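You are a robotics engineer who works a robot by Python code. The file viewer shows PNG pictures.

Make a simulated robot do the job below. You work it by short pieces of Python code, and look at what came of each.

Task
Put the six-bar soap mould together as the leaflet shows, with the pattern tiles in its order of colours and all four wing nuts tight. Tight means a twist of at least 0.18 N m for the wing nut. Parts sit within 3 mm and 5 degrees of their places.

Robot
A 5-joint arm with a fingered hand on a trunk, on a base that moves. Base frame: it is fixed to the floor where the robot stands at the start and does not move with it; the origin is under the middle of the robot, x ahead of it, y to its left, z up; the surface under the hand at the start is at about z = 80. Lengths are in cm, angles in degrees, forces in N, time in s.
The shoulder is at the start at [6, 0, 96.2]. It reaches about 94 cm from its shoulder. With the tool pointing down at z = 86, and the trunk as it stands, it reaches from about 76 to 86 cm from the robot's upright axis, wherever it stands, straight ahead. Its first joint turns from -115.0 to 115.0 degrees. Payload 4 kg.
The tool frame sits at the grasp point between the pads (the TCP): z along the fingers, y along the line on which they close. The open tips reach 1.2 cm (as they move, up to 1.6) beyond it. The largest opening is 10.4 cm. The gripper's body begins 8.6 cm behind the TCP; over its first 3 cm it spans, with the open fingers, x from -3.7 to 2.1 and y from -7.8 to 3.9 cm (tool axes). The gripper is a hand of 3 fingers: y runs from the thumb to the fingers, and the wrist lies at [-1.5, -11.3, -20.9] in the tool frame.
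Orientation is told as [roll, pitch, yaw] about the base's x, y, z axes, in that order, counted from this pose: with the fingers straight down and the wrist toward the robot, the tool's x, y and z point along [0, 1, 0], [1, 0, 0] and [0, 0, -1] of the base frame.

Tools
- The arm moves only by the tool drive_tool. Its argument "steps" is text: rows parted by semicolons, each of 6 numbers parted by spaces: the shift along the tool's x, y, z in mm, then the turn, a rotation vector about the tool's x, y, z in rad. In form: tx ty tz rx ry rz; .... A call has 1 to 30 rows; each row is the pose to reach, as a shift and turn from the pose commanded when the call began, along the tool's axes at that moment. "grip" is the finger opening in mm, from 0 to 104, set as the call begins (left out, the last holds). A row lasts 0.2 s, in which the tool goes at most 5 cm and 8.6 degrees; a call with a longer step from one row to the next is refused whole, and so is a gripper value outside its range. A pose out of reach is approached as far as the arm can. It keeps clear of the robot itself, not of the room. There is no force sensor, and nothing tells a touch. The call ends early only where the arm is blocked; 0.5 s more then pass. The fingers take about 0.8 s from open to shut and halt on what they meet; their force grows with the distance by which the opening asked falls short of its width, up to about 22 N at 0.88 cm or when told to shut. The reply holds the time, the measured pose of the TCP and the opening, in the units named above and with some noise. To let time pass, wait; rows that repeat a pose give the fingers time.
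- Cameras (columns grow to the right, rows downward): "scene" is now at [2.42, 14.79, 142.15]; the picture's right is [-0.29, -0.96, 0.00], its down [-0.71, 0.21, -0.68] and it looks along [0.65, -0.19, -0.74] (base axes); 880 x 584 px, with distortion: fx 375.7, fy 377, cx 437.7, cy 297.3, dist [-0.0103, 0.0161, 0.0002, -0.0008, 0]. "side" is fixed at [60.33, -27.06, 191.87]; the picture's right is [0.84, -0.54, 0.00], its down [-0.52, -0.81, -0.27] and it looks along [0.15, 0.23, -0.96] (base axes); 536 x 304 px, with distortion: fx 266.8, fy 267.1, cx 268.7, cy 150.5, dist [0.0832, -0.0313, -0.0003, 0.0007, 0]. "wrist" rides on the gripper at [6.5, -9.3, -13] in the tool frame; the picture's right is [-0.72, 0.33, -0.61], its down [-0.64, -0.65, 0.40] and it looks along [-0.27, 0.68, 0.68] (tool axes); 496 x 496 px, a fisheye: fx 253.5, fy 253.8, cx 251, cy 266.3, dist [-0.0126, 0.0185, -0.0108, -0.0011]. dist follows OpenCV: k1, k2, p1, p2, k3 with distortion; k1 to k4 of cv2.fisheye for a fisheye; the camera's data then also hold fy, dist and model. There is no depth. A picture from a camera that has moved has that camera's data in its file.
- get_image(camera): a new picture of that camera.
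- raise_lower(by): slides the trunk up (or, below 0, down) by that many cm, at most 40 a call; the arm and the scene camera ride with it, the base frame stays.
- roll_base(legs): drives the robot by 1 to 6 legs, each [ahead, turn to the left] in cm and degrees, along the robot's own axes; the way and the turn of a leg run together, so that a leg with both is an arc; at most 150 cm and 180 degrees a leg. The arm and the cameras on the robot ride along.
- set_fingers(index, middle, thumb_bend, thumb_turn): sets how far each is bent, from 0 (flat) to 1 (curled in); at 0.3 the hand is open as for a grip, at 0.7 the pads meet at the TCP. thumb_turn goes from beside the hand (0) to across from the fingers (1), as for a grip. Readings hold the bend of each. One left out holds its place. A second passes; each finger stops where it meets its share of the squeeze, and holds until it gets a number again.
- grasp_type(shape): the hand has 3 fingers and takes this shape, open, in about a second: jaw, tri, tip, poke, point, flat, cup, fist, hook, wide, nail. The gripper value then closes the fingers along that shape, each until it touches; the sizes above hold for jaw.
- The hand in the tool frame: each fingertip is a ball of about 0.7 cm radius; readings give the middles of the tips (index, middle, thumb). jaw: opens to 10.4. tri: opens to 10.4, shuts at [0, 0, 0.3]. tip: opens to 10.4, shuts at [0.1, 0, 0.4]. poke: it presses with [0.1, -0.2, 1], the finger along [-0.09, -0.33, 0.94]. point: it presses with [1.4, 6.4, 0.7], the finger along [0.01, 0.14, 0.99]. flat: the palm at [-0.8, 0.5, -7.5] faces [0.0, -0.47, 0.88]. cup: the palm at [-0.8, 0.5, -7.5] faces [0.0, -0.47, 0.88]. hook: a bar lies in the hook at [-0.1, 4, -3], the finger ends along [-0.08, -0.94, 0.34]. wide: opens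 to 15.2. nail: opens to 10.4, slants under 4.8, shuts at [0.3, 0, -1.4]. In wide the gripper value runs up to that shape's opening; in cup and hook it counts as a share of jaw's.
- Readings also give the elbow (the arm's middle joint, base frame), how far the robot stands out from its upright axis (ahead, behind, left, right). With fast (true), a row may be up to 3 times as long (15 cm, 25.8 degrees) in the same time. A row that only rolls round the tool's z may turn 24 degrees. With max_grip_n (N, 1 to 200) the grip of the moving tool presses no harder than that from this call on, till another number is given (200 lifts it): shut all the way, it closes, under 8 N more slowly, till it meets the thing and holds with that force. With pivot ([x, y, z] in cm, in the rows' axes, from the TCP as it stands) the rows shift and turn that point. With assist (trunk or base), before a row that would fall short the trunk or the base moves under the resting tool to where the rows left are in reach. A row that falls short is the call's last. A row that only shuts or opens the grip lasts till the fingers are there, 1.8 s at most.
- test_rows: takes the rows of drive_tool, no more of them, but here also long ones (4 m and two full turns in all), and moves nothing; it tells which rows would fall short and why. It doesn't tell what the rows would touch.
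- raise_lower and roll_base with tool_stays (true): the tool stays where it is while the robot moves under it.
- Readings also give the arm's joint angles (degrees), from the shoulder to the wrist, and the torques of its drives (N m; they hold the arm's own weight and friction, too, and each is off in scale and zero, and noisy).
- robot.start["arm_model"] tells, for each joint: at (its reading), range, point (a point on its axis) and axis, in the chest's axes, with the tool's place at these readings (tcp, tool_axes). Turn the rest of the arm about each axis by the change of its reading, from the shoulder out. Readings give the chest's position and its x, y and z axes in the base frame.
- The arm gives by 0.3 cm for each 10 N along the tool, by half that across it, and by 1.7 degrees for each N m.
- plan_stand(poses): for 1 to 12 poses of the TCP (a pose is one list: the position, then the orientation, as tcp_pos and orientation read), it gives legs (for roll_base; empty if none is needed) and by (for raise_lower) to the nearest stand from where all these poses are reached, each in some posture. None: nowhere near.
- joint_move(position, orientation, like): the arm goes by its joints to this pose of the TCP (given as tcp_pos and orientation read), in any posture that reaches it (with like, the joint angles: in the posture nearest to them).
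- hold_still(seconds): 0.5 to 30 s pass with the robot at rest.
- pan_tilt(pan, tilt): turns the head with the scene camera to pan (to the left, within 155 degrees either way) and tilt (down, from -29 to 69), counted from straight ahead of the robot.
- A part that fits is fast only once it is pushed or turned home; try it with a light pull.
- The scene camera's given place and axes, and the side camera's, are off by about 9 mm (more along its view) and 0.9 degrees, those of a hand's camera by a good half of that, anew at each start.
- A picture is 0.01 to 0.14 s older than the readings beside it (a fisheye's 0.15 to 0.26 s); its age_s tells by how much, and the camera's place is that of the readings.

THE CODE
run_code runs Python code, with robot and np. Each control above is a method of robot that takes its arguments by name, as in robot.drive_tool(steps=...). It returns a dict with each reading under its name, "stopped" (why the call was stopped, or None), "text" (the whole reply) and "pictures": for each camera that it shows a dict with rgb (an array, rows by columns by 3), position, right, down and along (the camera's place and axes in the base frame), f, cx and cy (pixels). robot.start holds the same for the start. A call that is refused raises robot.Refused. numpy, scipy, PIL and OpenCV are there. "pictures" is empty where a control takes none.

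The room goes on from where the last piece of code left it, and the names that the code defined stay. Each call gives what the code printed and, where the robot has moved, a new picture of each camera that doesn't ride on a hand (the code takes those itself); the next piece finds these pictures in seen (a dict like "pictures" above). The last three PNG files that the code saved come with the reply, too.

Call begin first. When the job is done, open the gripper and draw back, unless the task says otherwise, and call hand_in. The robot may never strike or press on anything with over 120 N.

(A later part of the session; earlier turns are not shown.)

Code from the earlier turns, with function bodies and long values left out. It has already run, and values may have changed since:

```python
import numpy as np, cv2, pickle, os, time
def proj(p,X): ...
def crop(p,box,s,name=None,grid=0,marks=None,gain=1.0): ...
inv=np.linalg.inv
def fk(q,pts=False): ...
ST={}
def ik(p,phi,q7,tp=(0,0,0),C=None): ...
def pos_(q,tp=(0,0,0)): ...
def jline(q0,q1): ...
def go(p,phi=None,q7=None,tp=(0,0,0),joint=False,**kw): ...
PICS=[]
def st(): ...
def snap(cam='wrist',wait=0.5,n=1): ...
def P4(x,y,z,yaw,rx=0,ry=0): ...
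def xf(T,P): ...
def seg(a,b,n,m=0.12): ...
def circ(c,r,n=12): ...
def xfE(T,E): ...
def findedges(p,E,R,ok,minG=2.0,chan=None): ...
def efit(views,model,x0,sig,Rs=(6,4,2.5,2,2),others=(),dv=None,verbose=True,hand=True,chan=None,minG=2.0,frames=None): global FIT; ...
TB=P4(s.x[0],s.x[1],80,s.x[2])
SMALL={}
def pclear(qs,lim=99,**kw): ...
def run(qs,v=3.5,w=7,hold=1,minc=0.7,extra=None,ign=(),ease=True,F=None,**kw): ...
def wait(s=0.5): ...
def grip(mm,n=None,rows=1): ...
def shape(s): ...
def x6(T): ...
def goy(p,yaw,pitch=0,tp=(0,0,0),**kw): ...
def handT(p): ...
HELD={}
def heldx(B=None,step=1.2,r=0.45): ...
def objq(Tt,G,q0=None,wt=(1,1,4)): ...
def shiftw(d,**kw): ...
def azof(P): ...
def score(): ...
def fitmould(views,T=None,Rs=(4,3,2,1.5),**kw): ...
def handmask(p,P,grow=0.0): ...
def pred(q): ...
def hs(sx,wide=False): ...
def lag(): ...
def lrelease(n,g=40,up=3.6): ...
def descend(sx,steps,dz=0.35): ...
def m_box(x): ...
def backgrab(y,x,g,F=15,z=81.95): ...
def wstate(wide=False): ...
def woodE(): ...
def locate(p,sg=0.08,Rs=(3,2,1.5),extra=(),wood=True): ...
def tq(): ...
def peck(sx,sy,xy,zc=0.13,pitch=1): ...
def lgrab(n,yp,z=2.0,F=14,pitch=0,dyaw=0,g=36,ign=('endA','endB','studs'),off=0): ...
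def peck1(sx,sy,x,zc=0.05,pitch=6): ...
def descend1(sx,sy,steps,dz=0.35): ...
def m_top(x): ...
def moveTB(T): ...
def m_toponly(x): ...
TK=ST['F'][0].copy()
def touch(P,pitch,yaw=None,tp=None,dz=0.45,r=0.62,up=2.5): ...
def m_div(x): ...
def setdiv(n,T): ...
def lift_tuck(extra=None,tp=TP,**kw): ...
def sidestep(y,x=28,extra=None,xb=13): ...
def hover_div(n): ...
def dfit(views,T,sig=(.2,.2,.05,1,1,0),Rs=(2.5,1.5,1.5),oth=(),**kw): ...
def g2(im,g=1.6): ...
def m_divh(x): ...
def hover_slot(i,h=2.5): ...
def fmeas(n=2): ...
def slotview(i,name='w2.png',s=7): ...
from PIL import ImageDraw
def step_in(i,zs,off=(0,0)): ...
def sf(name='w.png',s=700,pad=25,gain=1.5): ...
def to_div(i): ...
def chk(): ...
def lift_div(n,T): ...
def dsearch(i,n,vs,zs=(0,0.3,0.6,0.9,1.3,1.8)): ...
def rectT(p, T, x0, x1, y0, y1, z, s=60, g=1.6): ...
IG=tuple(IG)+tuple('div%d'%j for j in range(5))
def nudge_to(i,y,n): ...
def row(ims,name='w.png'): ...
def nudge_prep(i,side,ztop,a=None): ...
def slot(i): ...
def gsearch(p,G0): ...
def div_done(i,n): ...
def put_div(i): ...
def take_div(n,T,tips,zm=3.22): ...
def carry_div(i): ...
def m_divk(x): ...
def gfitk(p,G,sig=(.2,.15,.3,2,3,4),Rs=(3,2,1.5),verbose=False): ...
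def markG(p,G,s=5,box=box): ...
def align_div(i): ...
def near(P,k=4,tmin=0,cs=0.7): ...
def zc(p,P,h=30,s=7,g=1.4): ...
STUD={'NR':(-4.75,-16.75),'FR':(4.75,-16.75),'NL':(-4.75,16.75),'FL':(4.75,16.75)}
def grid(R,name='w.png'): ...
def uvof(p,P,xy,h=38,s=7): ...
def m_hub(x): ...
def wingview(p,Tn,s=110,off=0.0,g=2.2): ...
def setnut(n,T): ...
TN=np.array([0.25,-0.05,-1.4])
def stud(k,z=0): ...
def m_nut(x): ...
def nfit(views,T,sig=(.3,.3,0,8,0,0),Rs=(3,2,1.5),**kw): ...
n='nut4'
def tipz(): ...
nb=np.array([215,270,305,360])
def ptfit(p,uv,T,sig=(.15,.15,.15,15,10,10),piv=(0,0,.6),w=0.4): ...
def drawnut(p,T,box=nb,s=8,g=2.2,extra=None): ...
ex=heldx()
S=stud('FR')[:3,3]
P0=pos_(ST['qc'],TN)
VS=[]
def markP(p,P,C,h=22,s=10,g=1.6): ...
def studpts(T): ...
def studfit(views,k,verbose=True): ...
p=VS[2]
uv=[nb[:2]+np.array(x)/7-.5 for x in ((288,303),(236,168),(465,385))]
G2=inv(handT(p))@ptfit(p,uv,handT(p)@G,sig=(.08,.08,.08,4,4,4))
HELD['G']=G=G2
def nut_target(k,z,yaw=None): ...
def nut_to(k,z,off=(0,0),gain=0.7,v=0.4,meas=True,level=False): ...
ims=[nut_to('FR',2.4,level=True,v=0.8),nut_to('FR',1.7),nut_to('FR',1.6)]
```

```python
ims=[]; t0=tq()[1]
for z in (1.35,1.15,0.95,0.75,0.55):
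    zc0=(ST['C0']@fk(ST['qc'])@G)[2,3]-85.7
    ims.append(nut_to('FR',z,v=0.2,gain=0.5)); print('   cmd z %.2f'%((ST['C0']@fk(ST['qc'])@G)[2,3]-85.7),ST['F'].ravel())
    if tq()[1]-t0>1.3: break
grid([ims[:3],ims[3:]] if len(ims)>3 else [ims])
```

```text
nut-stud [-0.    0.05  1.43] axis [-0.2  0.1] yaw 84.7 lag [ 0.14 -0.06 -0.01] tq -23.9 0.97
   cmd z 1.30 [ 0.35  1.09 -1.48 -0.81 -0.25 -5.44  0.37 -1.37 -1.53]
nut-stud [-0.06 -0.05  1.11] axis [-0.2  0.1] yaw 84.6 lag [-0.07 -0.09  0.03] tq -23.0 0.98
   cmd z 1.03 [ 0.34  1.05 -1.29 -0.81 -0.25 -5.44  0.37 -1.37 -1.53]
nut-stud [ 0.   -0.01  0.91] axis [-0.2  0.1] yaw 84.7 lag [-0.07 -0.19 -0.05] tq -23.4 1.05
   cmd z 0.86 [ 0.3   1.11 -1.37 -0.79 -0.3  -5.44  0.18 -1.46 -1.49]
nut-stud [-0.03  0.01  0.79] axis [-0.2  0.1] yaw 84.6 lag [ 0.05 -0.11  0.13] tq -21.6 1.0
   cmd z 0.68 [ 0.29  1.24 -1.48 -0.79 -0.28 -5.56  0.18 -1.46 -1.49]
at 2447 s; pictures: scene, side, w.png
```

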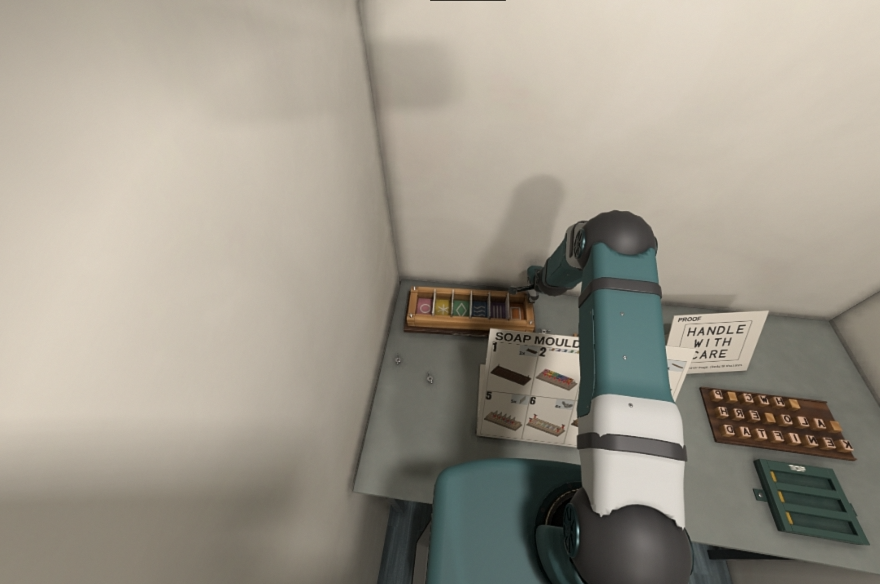

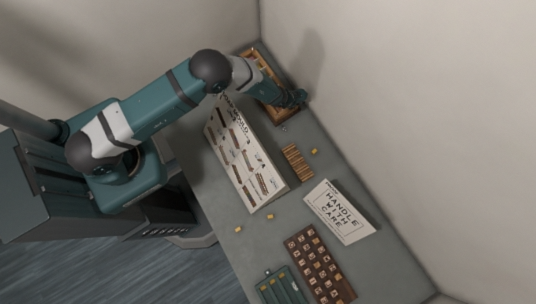

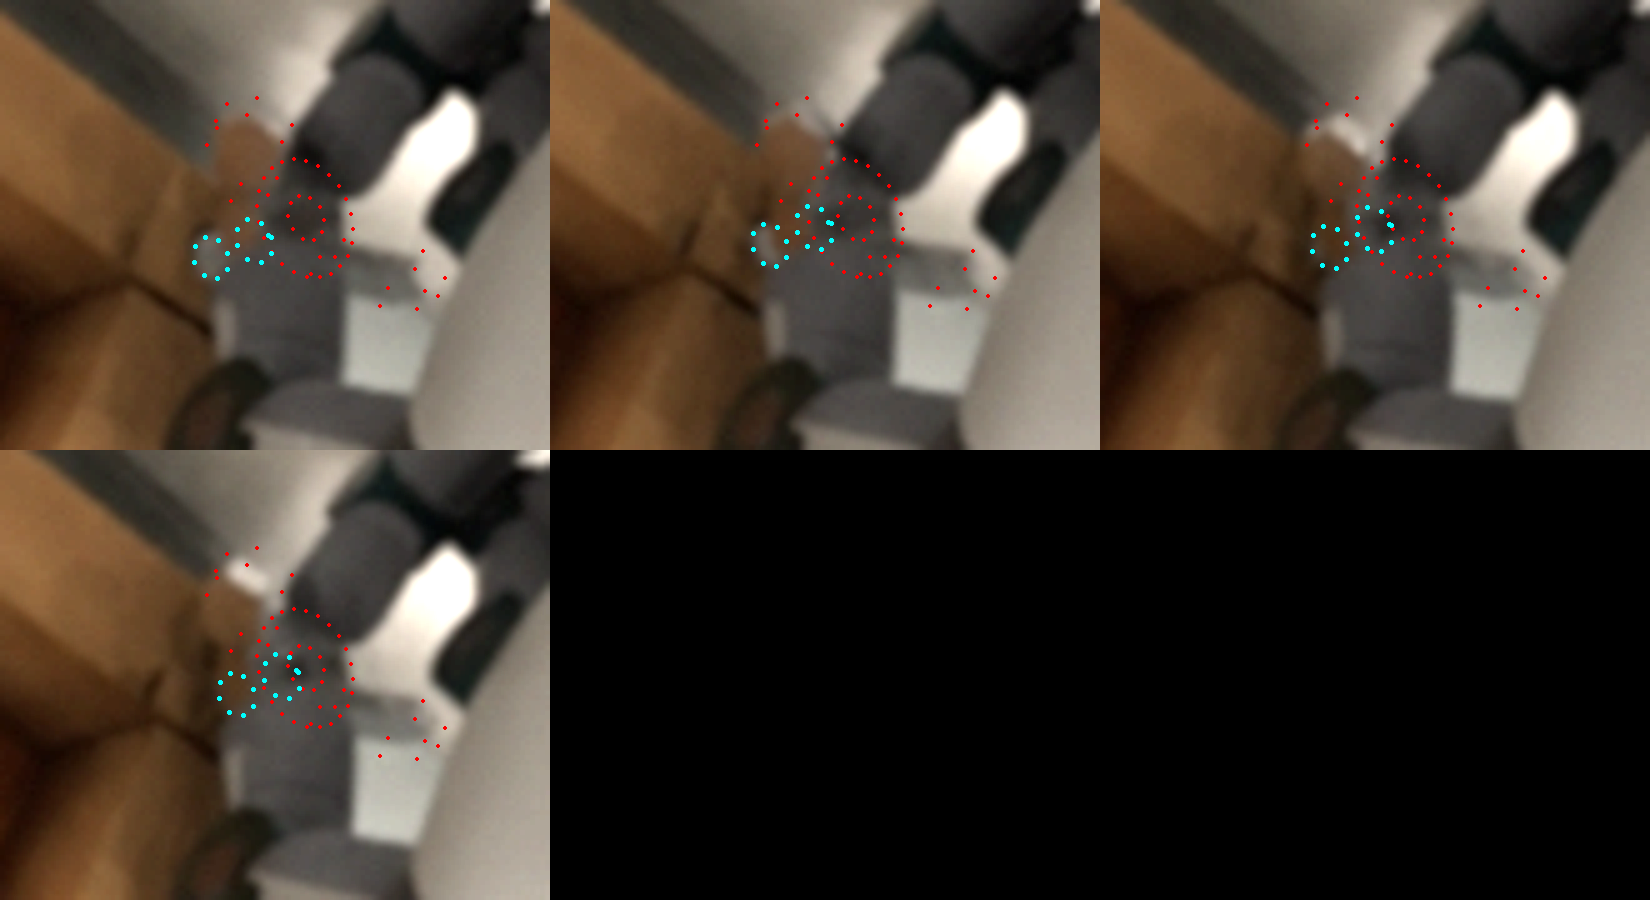

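```python
p=snap(n=8); r=locate(p); print(ST['F'].ravel(),tq(),lag())
b3=np.array([222,282,296,340])
row([g2(crop(x,b3,8),2.6) for x in (PICS[-8],PICS[-5],p)])
c=proj(r,xf(stud('FR'),[[0,0,z] for z in (0,0.5,1,1.3,1.6,2.0)])); print(((c-b3[:2]+.5)*8).round())
```

```text
[ 0.29  1.24 -1.48 -0.79 -0.26 -5.68  0.18 -1.46 -1.49] [ -1.73 -22.05  -4.07   0.07   0.12] [ 0.04 -0.11  0.13]
[[163. 294.]
 [198. 281.]
 [236. 266.]
 [259. 257.]
 [282. 247.]
 [315. 234.]]
at 2448 s; pictures: scene, side, w.png
```

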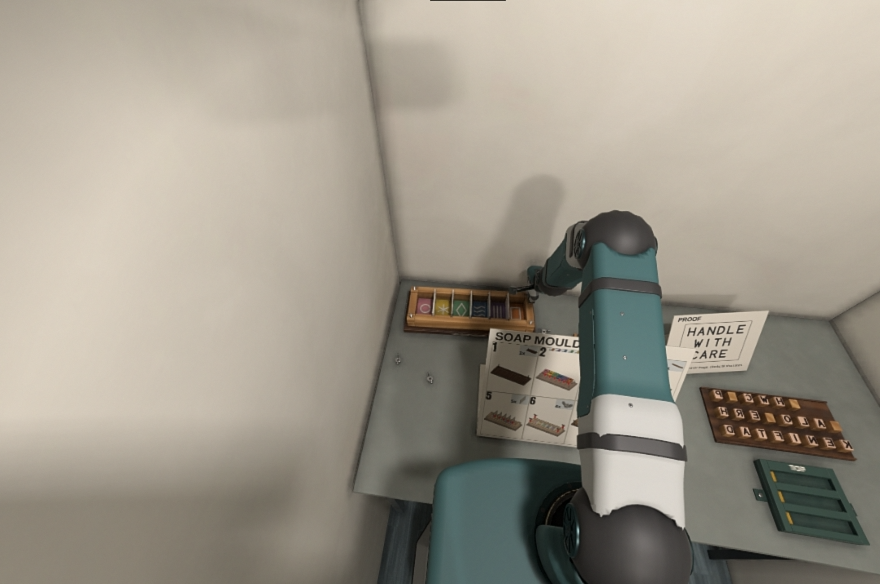

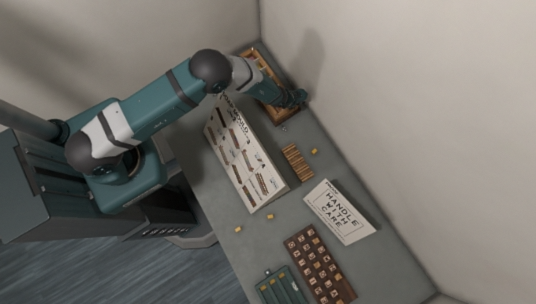

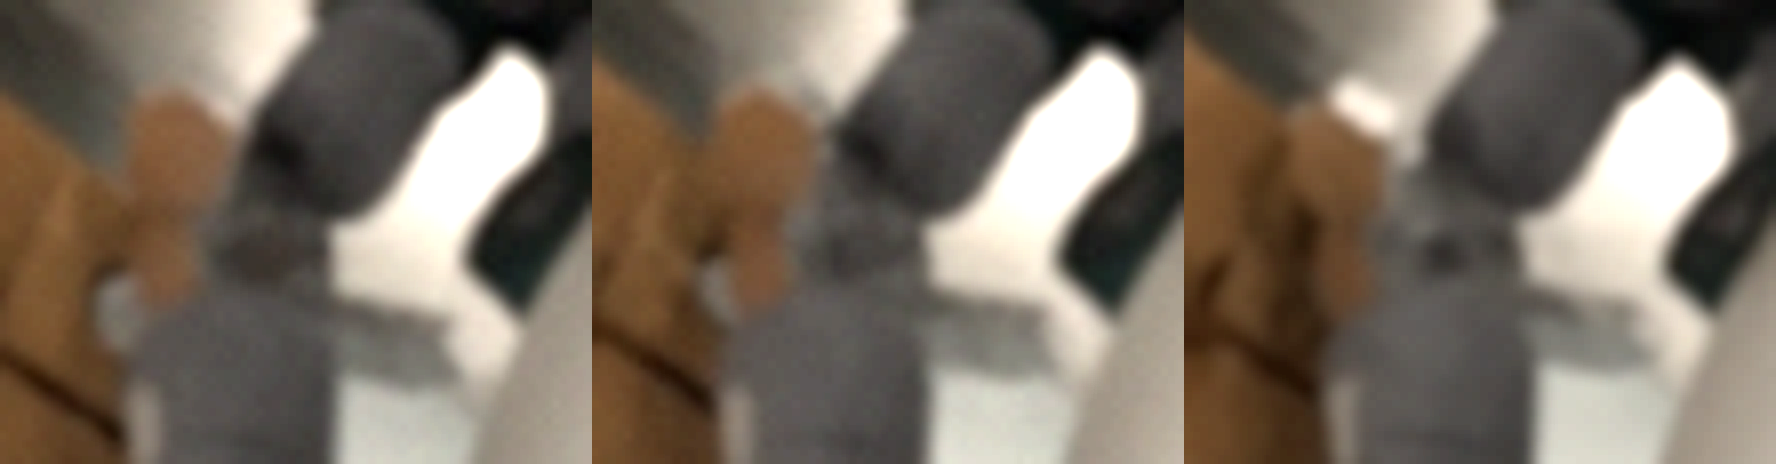

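```python
shiftw([0,0,0.08],v=0.2,ign=IG); grip(30,200,rows=3); wait(0.6); print(ST['F'].ravel())
B=HELD['B']; HELD.clear()
v0=locate(snap(n=4))
shiftw([0,0,2.5],v=0.8,ign=IG); P=stud('FR')[:3,3]+[-0.5,-4.5,3.5]; goy(P,azof(P),0,TN,v=1.5); v1=locate(snap(n=4))
P=stud('FR')[:3,3]+[-3,-9,2.5]; goy(P,azof(P),0,TN,v=1.5); v2=locate(snap(n=4))
def nut_on(k,views,z,yaw,sig=(.03,.03,.3,10,1,1),**kw):
    T=nfit(views,P4(*stud(k,z)[:3,3],yaw),sig=sig,**kw); return T
T=nut_on('FR',[v1,v2],0.7,88); print(T[:3,3]-stud('FR')[:3,3]); sf(s=600,pad=20,gain=2)
drawnut(v0,T,extra=studpts(stud('FR'))).save('w2.png')
```

```text
[ 0.22  2.18 -1.47 -0.94 -0.36 -4.65  0.21 -2.34 -1.43]
fit [95.967  9.823 86.144 92.985  0.799  0.402] sd [0.02 0.01 0.03 0.76 0.5  0.76] n [41, 44] med 0.30
[0.012 0.001 0.444]
at 2457 s; pictures: scene, side, w.png, w2.png
```

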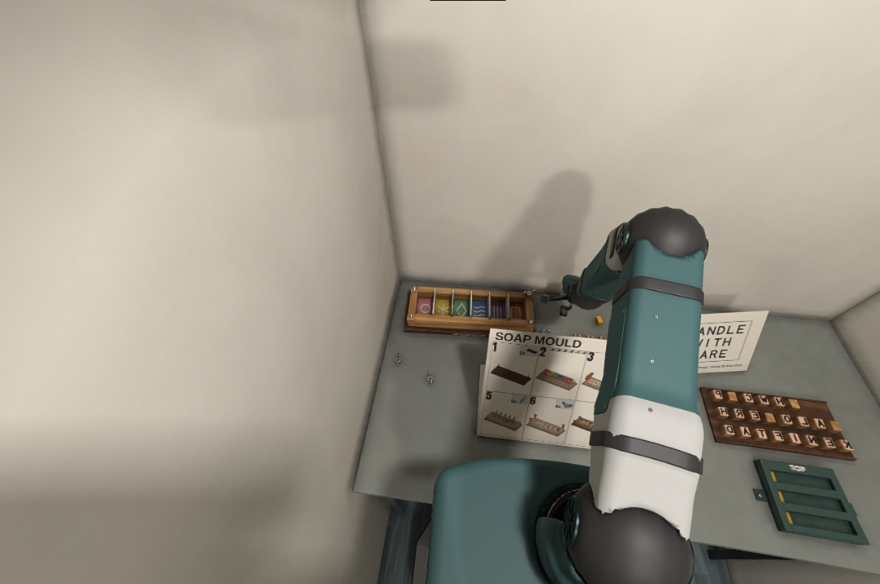

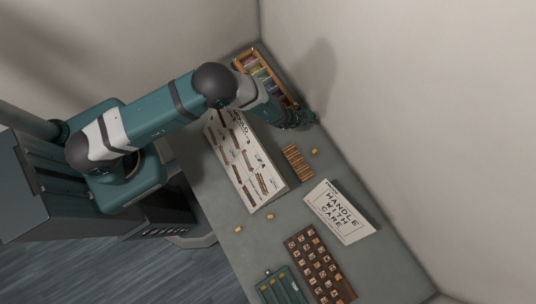

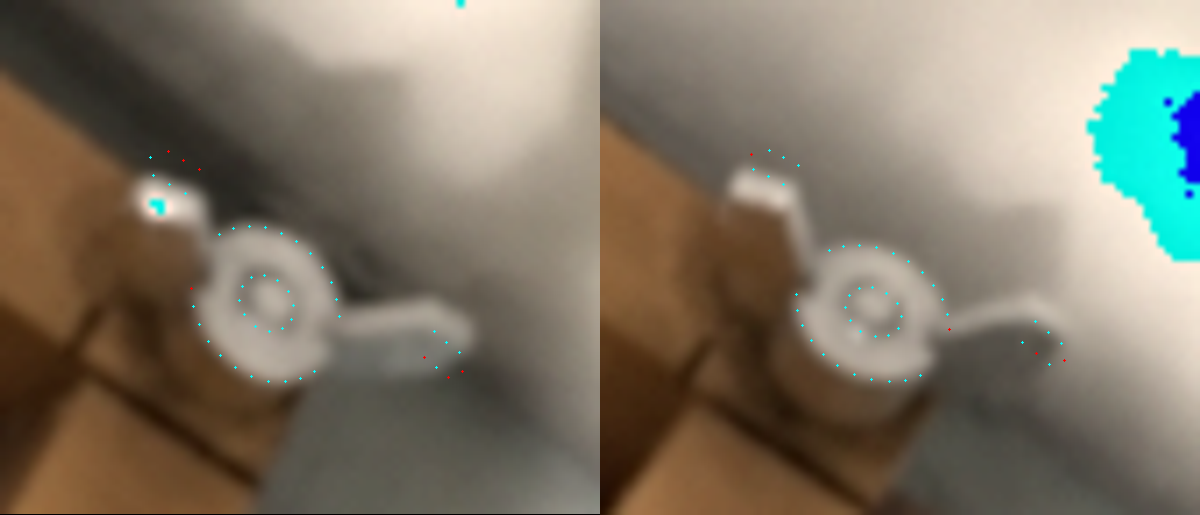

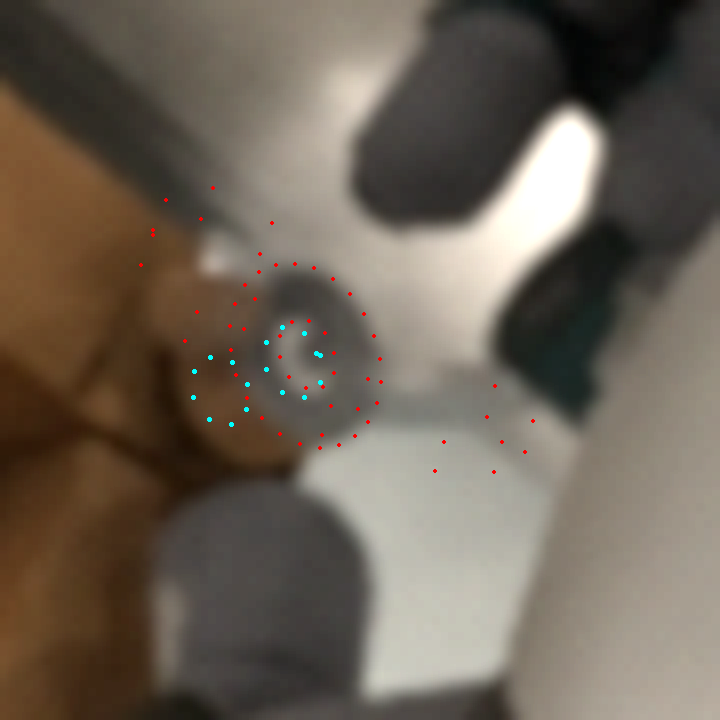

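```python
import time
def nut_search(k,views,z,yaws=None,verbose=False,hand=True):
    best=None
    for yw in (np.arange(0,180,12) if yaws is None else yaws):
        T=nut_on(k,views,z,yw,sig=(.03,.03,.15,6,.5,.5),Rs=(2.5,1.5),verbose=False,hand=hand)
        sc=sum(float((M[3][M[0]]*np.exp(-e**2/0.5)).sum()) for M,e in zip(FIT['M'],FIT['es']))
        if verbose: print(yw,x6(T)[[2,3]].round(2),round(sc,1))
        if best is None or sc>best[0]: best=(sc,T)
    T=nut_on(k,views,best[1][2,3]-85.7,x6(best[1])[3],sig=(.03,.03,.15,6,.5,.5),Rs=(1.5,1.5),verbose=False,hand=hand)
    return T[2,3]-85.7,x6(T)[3]%180,T
z,yw,T=nut_search('FR',[v1,v2],0.44); print(z,yw)
NUT={'FR':dict(z=z,yaw=yw,pitch=0)}
shiftw([0,0,2.5],v=1.5); grip(104,rows=2); shape('poke')
RD=1.6
def dial_pt(k,ang,h,R=None):
    R=RD if R is None else R
    return stud(k)[:3,3]+[R*np.cos(np.radians(ang)),R*np.sin(np.radians(ang)),h]
for ang in (0,90,180,270): print(ang,pclear([ik(dial_pt('FR',ang,1.1),143,0,TK)],1.5))
```

```text
0.4420580221518833 105.90717945042027
0 {'back': 1.21, 'studs': 0.52, 'longA': 0.49}
90 {'studs': 0.83, 'endA': 1.01, 'longA': 0.4}
180 {'studs': -0.04, 'endA': 0.38, 'longA': 0.61}
270 {'studs': 0.35, 'endA': 0.77, 'longA': 0.44}
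at 2465 s; pictures: scene, side
```

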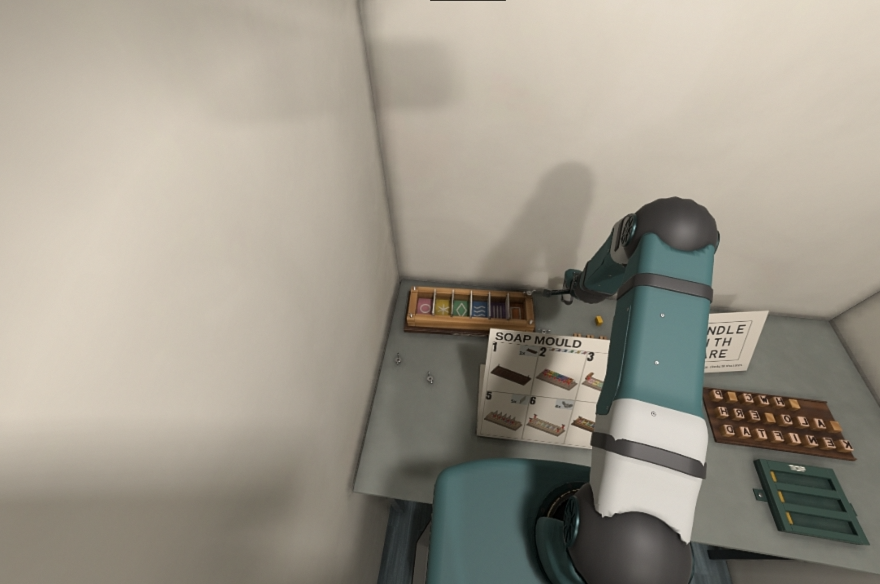

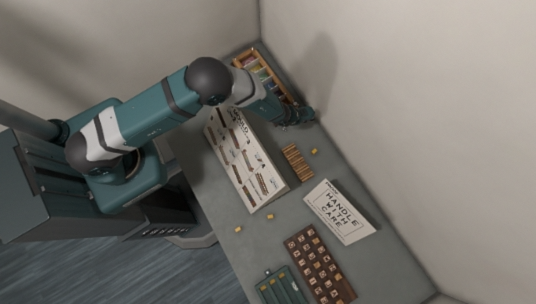

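```python
DL={}
def dial_start(k,ang,h,phi,q7=0):
    DL.update(k=k,ang=ang,h=h,phi=phi,q7=q7,b=np.zeros(3))
    P=dial_pt(k,ang,h); go(P+[0,0,3],phi,q7,TK,v=2); go(P+[0,0,1.5],phi,q7,TK,v=1,ign=IG)
    r=locate(snap(n=2)); t=xf(handT(r),ST['F'][0])[0]; DL['b']=np.clip((t-P-[0,0,1.5])*0.6,-.15,.15); print('bias',DL['b'].round(2))
    go(P-DL['b'],phi,q7,TK,v=0.6,ign=IG); wait(0.5); DL['t0']=tq(); DL['F0']=ST['F'][0].copy()
def dial(da,h=None,v=0.35,look=True,w=0.5):
    k=DL['k']; h0=DL['h']; h=h0 if h is None else h; n=int(max(2,abs(da)/6))
    qs=[ST['qc']]+[ik(dial_pt(k,DL['ang']-da*t,h0+(h-h0)*t)-DL['b'],DL['phi'],DL['q7'],TK) for t in np.linspace(0,1,n+1)[1:]]
    run(qs,v=v,ign=IG,ease=False); DL['ang']-=da; DL['h']=h
    p=snap(wait=w,n=2); r=locate(p); DL['r']=r; t=xf(handT(r),ST['F'][0])[0]-stud(k)[:3,3]; a=np.degrees(np.arctan2(t[1],t[0])); al=(a-DL['ang']+180)%360-180
    dc=r['position']-p['position']; DL['al']=al; DL['dc']=dc
    print('ang %.0f lagang %.0f R %.2f h %.2f'%(DL['ang'],al,np.hypot(*t[:2]),t[2]),'dF',(ST['F'][0]-DL['F0']).round(2),'dtq',(tq()-DL['t0']).round(1),'cam',dc.round(2))
    return zc_(r,stud(k,1.2)[:3,3],34,5,1.8)
def zc_(p,P,h=30,s=7,g=1.4):
    c=proj(p,np.array([P],float))[0]; box=np.r_[c-h,c+h].round().astype(int); return g2(crop(p,box,s),g)
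dial_start('FR',-19,1.52,143)
ims=[dial(a) for a in (20,20,25,30,30,30,30,30,30,30)]; grid([ims[:5],ims[5:]])
```

```text
bias [ 0.01 -0.1  -0.04]
ang -39 lagang 0 R 1.50 h 1.48 dF [0. 0. 0.] dtq [ 0.3 -0.5  0.9 -0.1 -0. ] cam [-0.02  0.05  0.08]
ang -59 lagang -3 R 1.50 h 1.52 dF [ 0.03 -0.01 -0.01] dtq [0.4 0.2 1.6 0.3 0. ] cam [-0.02  0.02  0.02]
ang -84 lagang 7 R 1.47 h 1.61 dF [ 0.09  0.12 -0.02] dtq [ 0.   1.1  2.   0.4 -0.1] cam [-0.02  0.04  0.07]
ang -114 lagang -0 R 1.48 h 1.54 dF [ 0.06  0.11 -0.01] dtq [-0.1  1.2  2.2  0.3  0.1] cam [-0.03  0.03  0.01]
ang -144 lagang -3 R 1.78 h 1.60 dF [ 0.01 -0.13 -0.08] dtq [-0.2  0.1  1.2  0.  -0. ] cam [ 0.04 -0.02  0.07]
ang -174 lagang -1 R 1.81 h 1.68 dF [ 0.01 -0.13 -0.08] dtq [-0.3  0.1  1.4 -0.3  0. ] cam [-0.01  0.04  0.12]
ang -204 lagang -7 R 1.81 h 1.83 dF [ 0.19 -0.13 -0.12] dtq [ 0.1 -0.1  1.2 -0.2 -0. ] cam [-0.02  0.05  0.07]
ang -234 lagang 6 R 1.94 h 1.74 dF [ 0.11 -0.21 -0.08] dtq [ 0.2 -0.5  0.8 -0.4  0.1] cam [-0.01  0.03  0.05]
ang -264 lagang 1 R 1.59 h 1.60 dF [ 0.02  0.04 -0.06] dtq [ 0.8 -1.8 -0.3 -0.6  0. ] cam [-0.03  0.01  0.06]
ang -294 lagang -8 R 1.88 h 1.56 dF [0.05 0.31 0.1 ] dtq [ 1.7 -0.5  0.7 -0.3  0. ] cam [ 0.05  0.   -0.02]
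at 2487 s; pictures: scene, side, w.png
```

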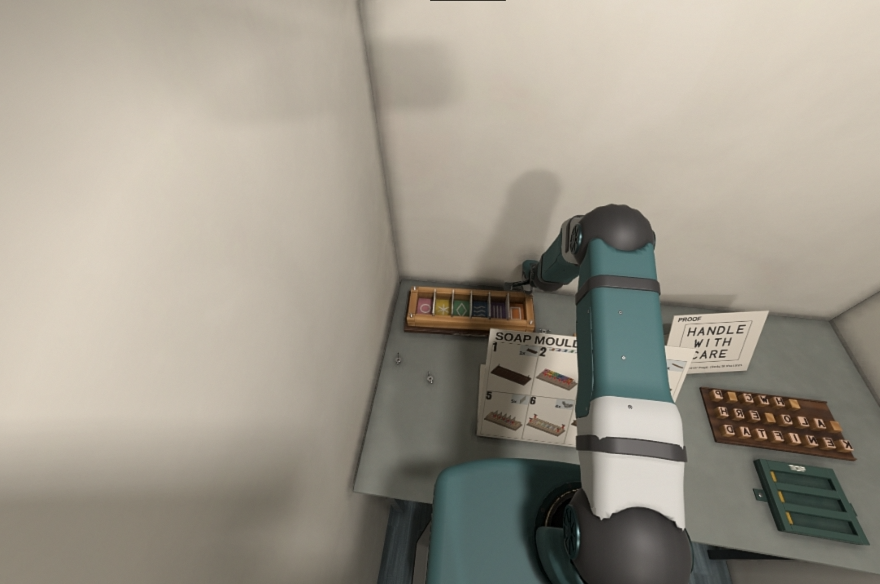

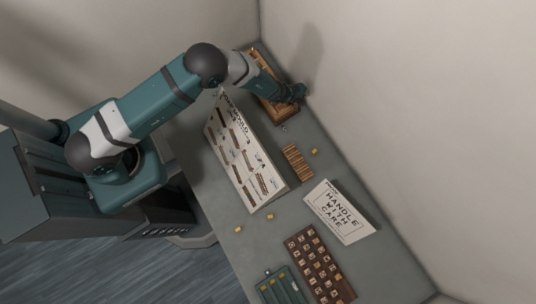

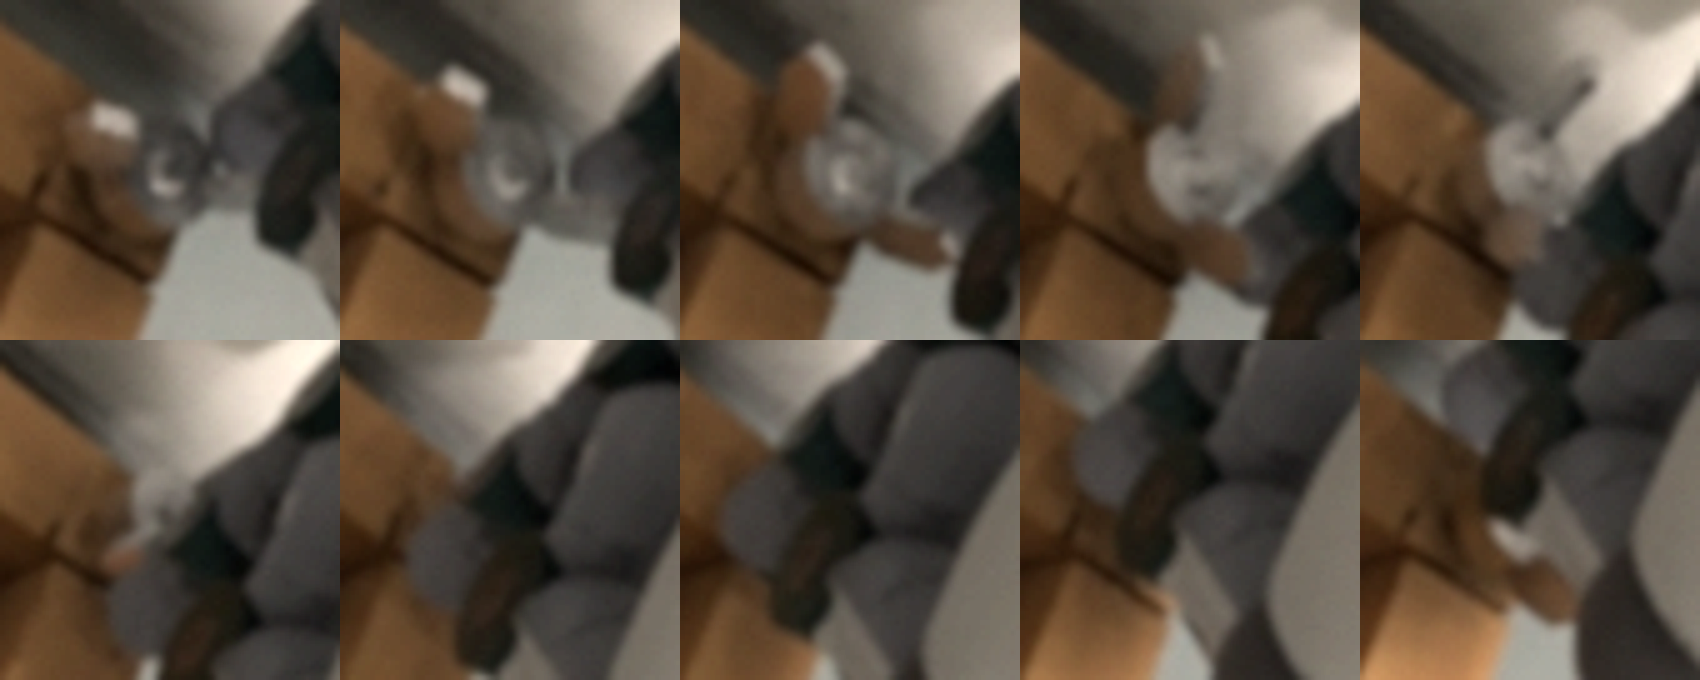

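```python
DL['b']=np.array([-0.04,0.05,0.06])
def dial_meas(k,z0):
    r=DL['r']; yw=DL['ang']+DL['al']-28
    z,y,T=nut_search(k,[r],z0,yaws=[yw-12,yw,yw+12]); print('   nut z %.3f yaw %.1f (finger lead %.0f)'%(z,y,(DL['ang']+DL['al']-y)%180)); return z,y,T
ims=[dial(a) for a in (30,30,30,30,30)]
z,y,T=dial_meas('FR',0.35); m1=drawnut(DL['r'],T,box=np.r_[proj(DL['r'],T[:3,3]+[0,0,1])[0]-34,proj(DL['r'],T[:3,3]+[0,0,1])[0]+34].round().astype(int),s=8,g=1.8)
grid([ims,[m1]])
```

```text
ang -324 lagang -9 R 1.79 h 1.33 dF [0.05 0.31 0.1 ] dtq [ 1.3 -0.6  0.2 -0.3  0. ] cam [ 0.01 -0.    0.03]
ang -354 lagang -3 R 2.01 h 1.28 dF [0.05 0.31 0.1 ] dtq [ 2.1 -0.5  0.2 -0.1  0. ] cam [0.   0.04 0.07]
ang -384 lagang 3 R 1.77 h 1.39 dF [ 0.14  0.08 -0.04] dtq [0.8 0.3 1.  0.1 0.1] cam [0.   0.02 0.03]
ang -414 lagang -1 R 1.68 h 1.42 dF [ 0.11 -0.1   0.  ] dtq [ 1.1 -1.1  2.3  0.3 -0. ] cam [-0.02 -0.04 -0.01]
ang -444 lagang -25 R 1.63 h 1.71 dF [ 0.16 -0.65 -0.31] dtq [-0.1 -0.8  2.1  0.   0. ] cam [-0.04  0.01 -0.03]
   nut z 0.342 yaw 48.9 (finger lead 22)
at 2495 s; pictures: scene, side, w.png
```

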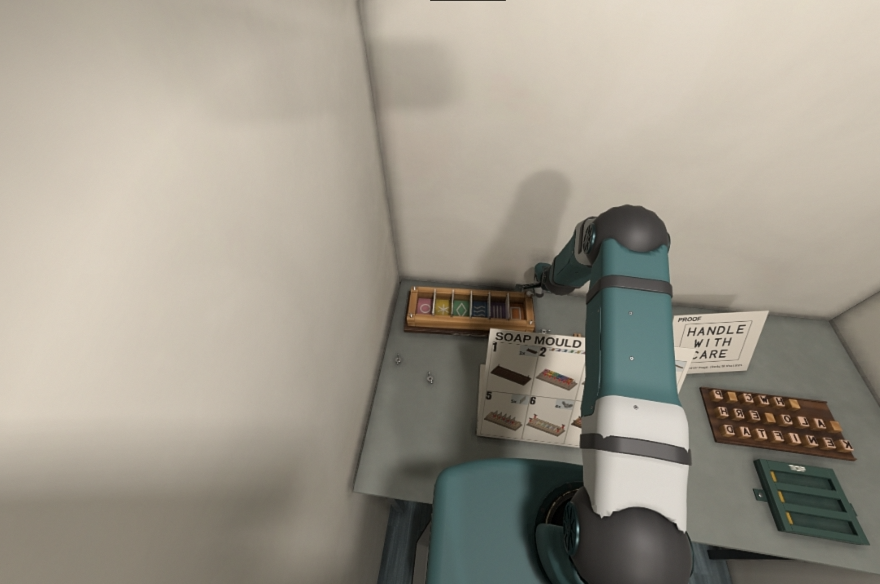

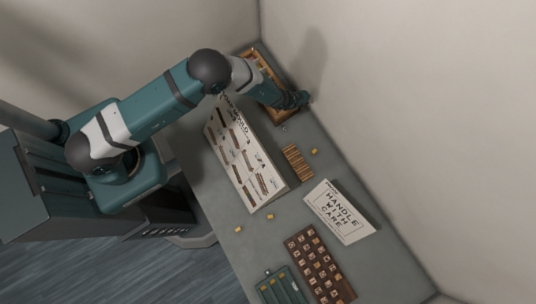

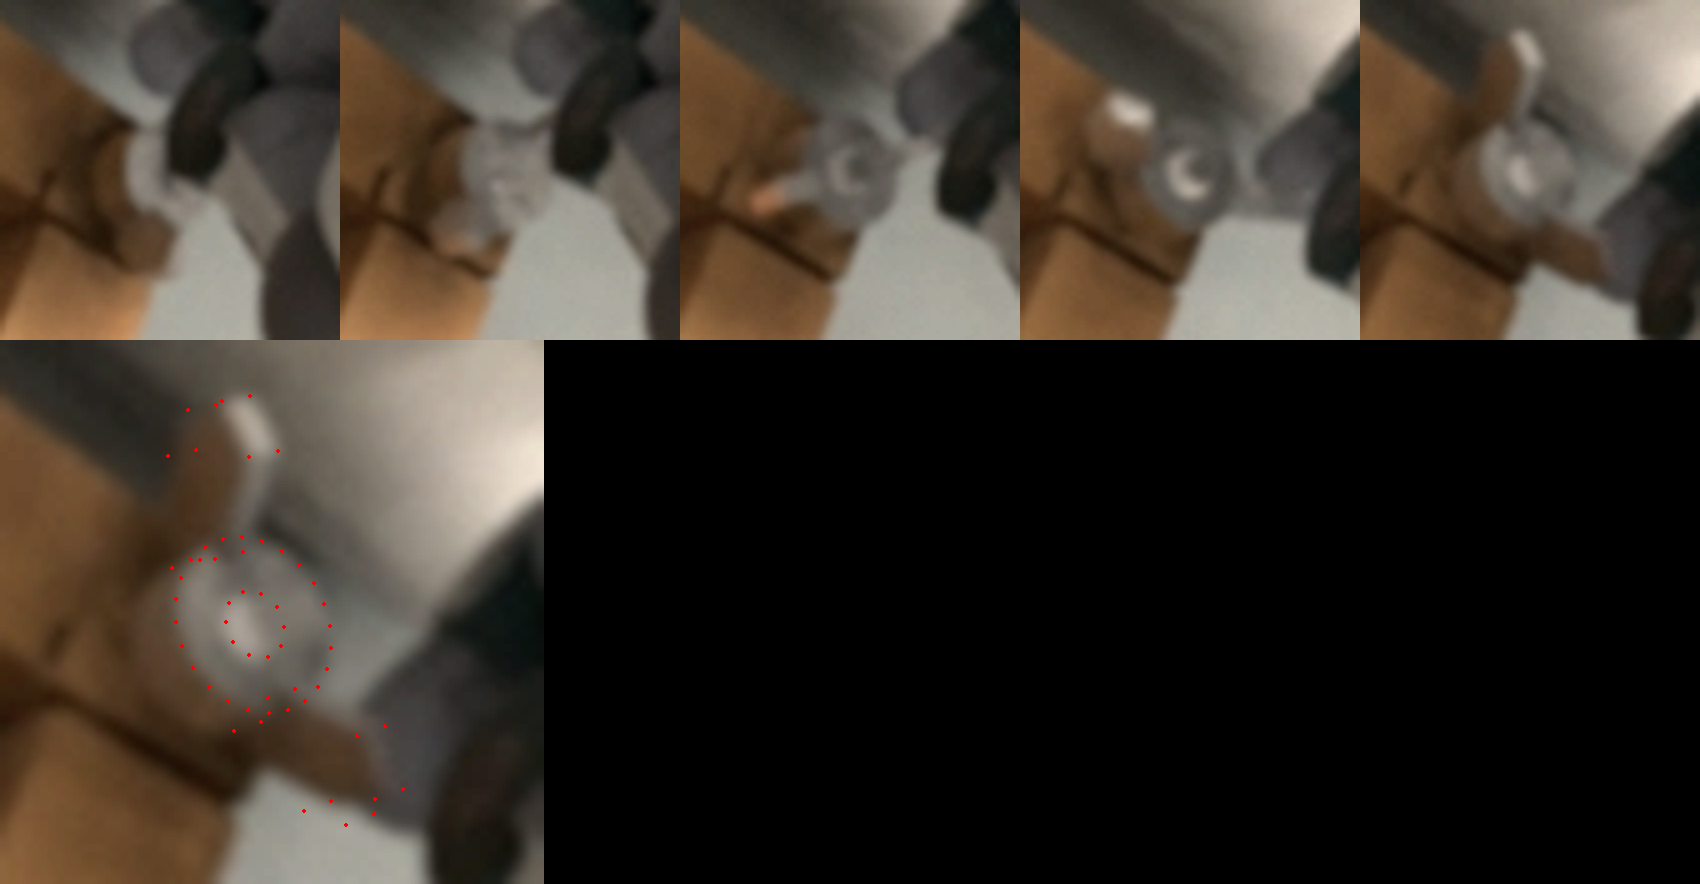

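```python
import io,contextlib
def dial_run(k,z0,maxdeg,step=30,quiet=True):
    a0=DL['ang']; log=[]; ims=[]
    while a0-DL['ang']<maxdeg:
        zz=max(z0-0.1*(a0-DL['ang'])/360,0)
        with contextlib.redirect_stdout(io.StringIO()) as f: im=dial(step,h=zz+1.08)
        log.append(f.getvalue().strip()); ims.append(im)
        if abs((DL['ang']%360)-290)<=step/2: 
            print(log[-1]); dial_meas(k,zz)
        if DL['al']>17 or np.hypot(*DL['dc'][:2])>0.16:
            print('STOP'); print('\n'.join(log[-4:])); break
    DL['log']=log
    return ims
ims=dial_run('FR',0.34,1080); grid([ims[-10:-5],ims[-5:]]); print(ST['r']['bend'])
```

```text
ang -804 lagang 5 R 1.71 h 1.33 dF [ 0.07  0.15 -0.08] dtq [ 0.8 -0.3  1.8 -0.  -0. ] cam [ 0.03 -0.02  0.03]
   nut z 0.260 yaw 64.5 (finger lead 36)
ang -1164 lagang -23 R 1.59 h 1.45 dF [ 0.15 -0.65 -0.34] dtq [ 0.   0.6  1.5  0.2 -0. ] cam [-0.01  0.01  0.08]
   nut z 0.124 yaw 41.9 (finger lead 31)
STOP
ang -1194 lagang -24 R 1.93 h 1.48 dF [ 0.28 -0.81 -0.43] dtq [-0.3  0.6  1.3 -0.   0.1] cam [-0.03  0.03  0.04]
ang -1224 lagang -16 R 2.22 h 1.51 dF [ 0.28 -0.81 -0.43] dtq [ 0.   0.9  1.9  0.  -0.1] cam [-0.08  0.02  0.08]
ang -1254 lagang -3 R 2.31 h 1.04 dF [ 0.12 -0.45 -0.14] dtq [ 0.  -3.  -1.4 -1.2  0.1] cam [0.02 0.07 0.03]
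ang -1284 lagang 1 R 2.08 h 1.10 dF [ 0.13 -0.06 -0.04] dtq [ 2.2 -1.4 -1.3 -1.4  0. ] cam [-0.13  0.12 -0.05]
[0.71, 0.93, 1.0, 1.0]
at 2544 s; pictures: scene, side, w.png
```

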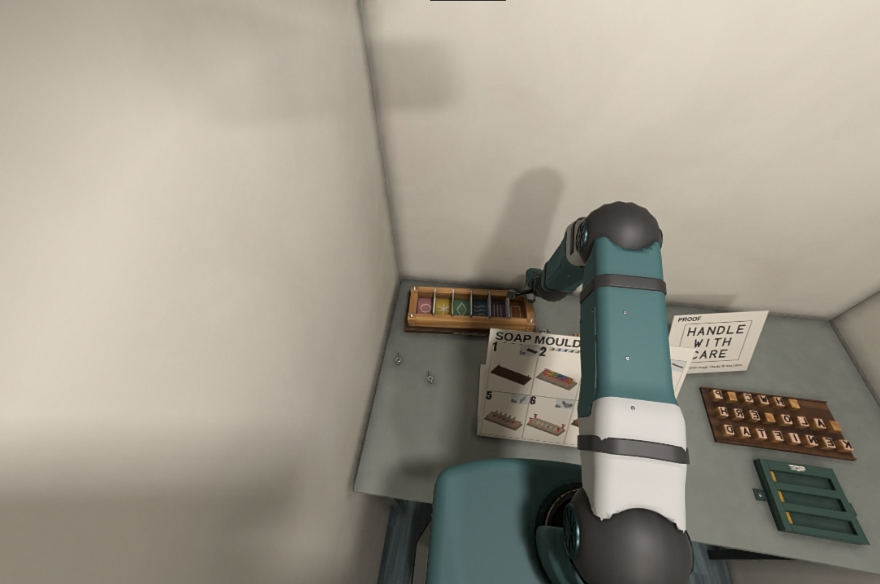

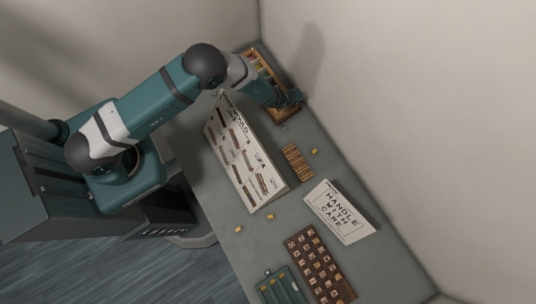

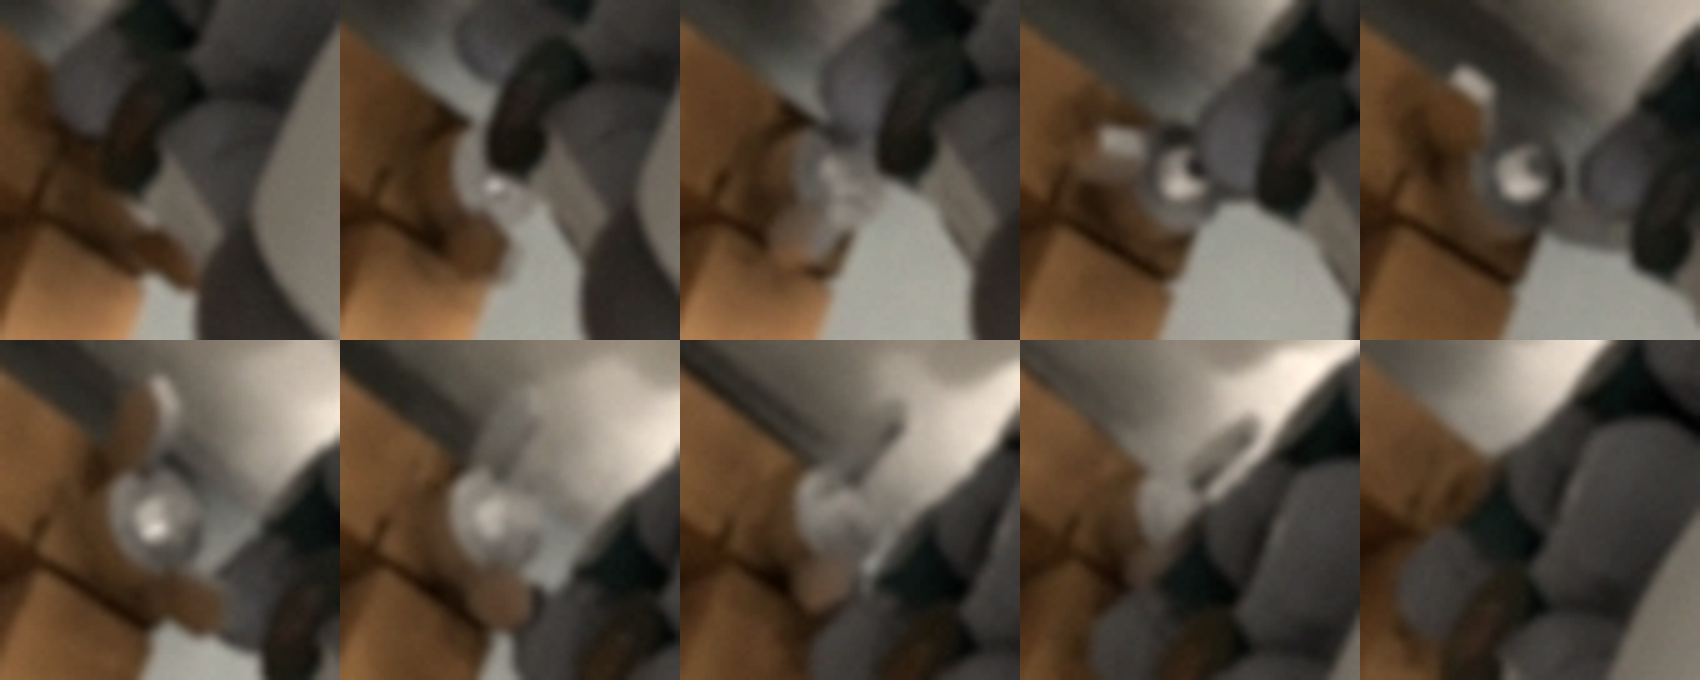

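```python
def look_nut(k,z0,yaws=None,phi=None,refit=True,verbose=False):
    S=stud(k)[:3,3]; vs=[]; phi=DL['phi'] if phi is None else phi
    P0=pos_(ST['qc'],TK)
    if P0[2]<S[2]+3.2: go(np.r_[P0[:2],S[2]+3.6],None,None,TK,v=1,ign=IG)
    for d in LOOK[k]:
        go(S+d,phi,0,TK,v=2); vs.append(snap(n=3))
    if refit:
        Tm=fitmould(vs,Rs=(4,3,2,1.5),verbose=False); print('mould moved',x6(inv(TB)@Tm)[[0,1,3]].round(2),'now',x6(Tm)[[0,1,3]].round(2)); moveTB(Tm)
    vs=[locate(p) for p in vs]
    z,y,T=nut_search(k,vs,z0,yaws,verbose=verbose); print('nut z %.3f yaw %.1f'%(z,y)); NUT.setdefault(k,{}).update(z=z,yaw=y,T=T,vs=vs)
    def dn(p):
        c=proj(p,T[:3,3]+[0,0,1])[0]; return drawnut(p,T,box=np.r_[c-36,c+36].round().astype(int),s=8,g=1.7)
    row([dn(p) for p in vs]); return z,y
LOOK={'FR':[(-0.5,-4.5,4.5),(-3,-9,4.0)]}
z,y=look_nut('FR',0.1)
```

```text
mould moved [-0.43 -0.15  1.27] now [90.33 26.26  2.93]
nut z -0.055 yaw 172.3
at 2549 s; pictures: scene, side, w.png
```

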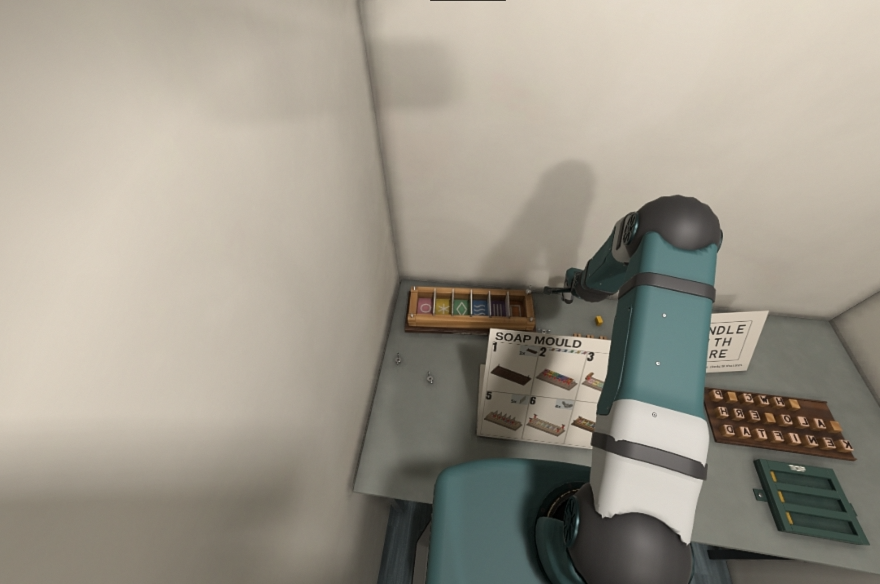

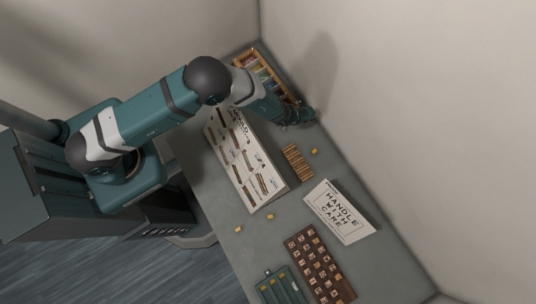

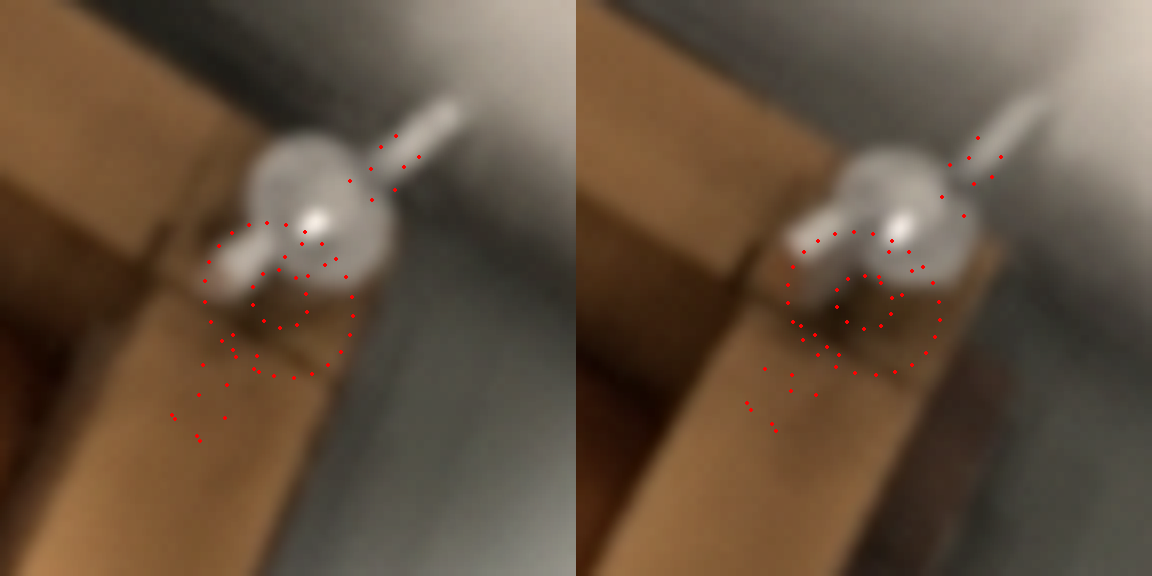

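```python
def tscore(): return sum(float((M[3][M[0]]*np.exp(-e**2/0.5)).sum()) for M,e in zip(FIT['M'],FIT['es']))
def findmould(vs,T0=None,k=None,wide=1.0,verbose=True):
    T0=TB if T0 is None else T0
    T=fitmould(vs,T0,Rs=(4,3,2,1.5),verbose=False); s=tscore(); nn=sum(len(e) for e in FIT['es']); best=(s,T,np.median(np.abs(np.concatenate(FIT['es']))))
    if best[2]>0.22:
        ye=-15 if k is None or k[1]=='R' else 15
        for dx in np.array([-1.2,-.6,0,.6,1.2])*wide:
            for dy in np.array([-.5,0,.5])*wide:
                for f in (0,1):
                    Ti=T0@P4(0,ye,0,0)@P4(dx,dy,0,f*np.degrees(dx/25)*-np.sign(ye))@P4(0,-ye,0,0)
                    T=fitmould(vs[:1],Ti,Rs=(4,2.5),verbose=False)
                    T=fitmould(vs,T,Rs=(2,),verbose=False); s=tscore()
                    if s>best[0]: best=(s,T,np.median(np.abs(np.concatenate(FIT['es']))))
    T=fitmould(vs,best[1],Rs=(2,1.5),verbose=False); med=np.median(np.abs(np.concatenate(FIT['es'])))
    if verbose: print('mould moved',x6(inv(T0)@T)[[0,1,3]].round(2),'now',x6(T)[[0,1,3]].round(2),'score %.0f med %.2f'%(tscore(),med))
    return T,med
vs=PICS[-2:]; T0=P4(90.763,26.429,80,1.655); moveTB(T0)
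t_=time.time(); Tm,med=findmould(vs,T0,'FR'); print(time.time()-t_); sf('w2.png',s=800); moveTB(Tm)
vs=[locate(p) for p in vs]; z,y,T=nut_search('FR',vs,0.1); print(z,y)
def dn(p,T,s=8):
    c=proj(p,T[:3,3]+[0,0,1])[0]; return drawnut(p,T,box=np.r_[c-36,c+36].round().astype(int),s=s,g=1.7)
row([dn(p,T) for p in vs])
```

```text
mould moved [ 0.49 -0.12  1.48] now [91.25 26.32  3.14] score 282 med 0.21
5.725459098815918
0.1924617492112901 157.41738617147732
at 2549 s; pictures: w2.png, w.png
```

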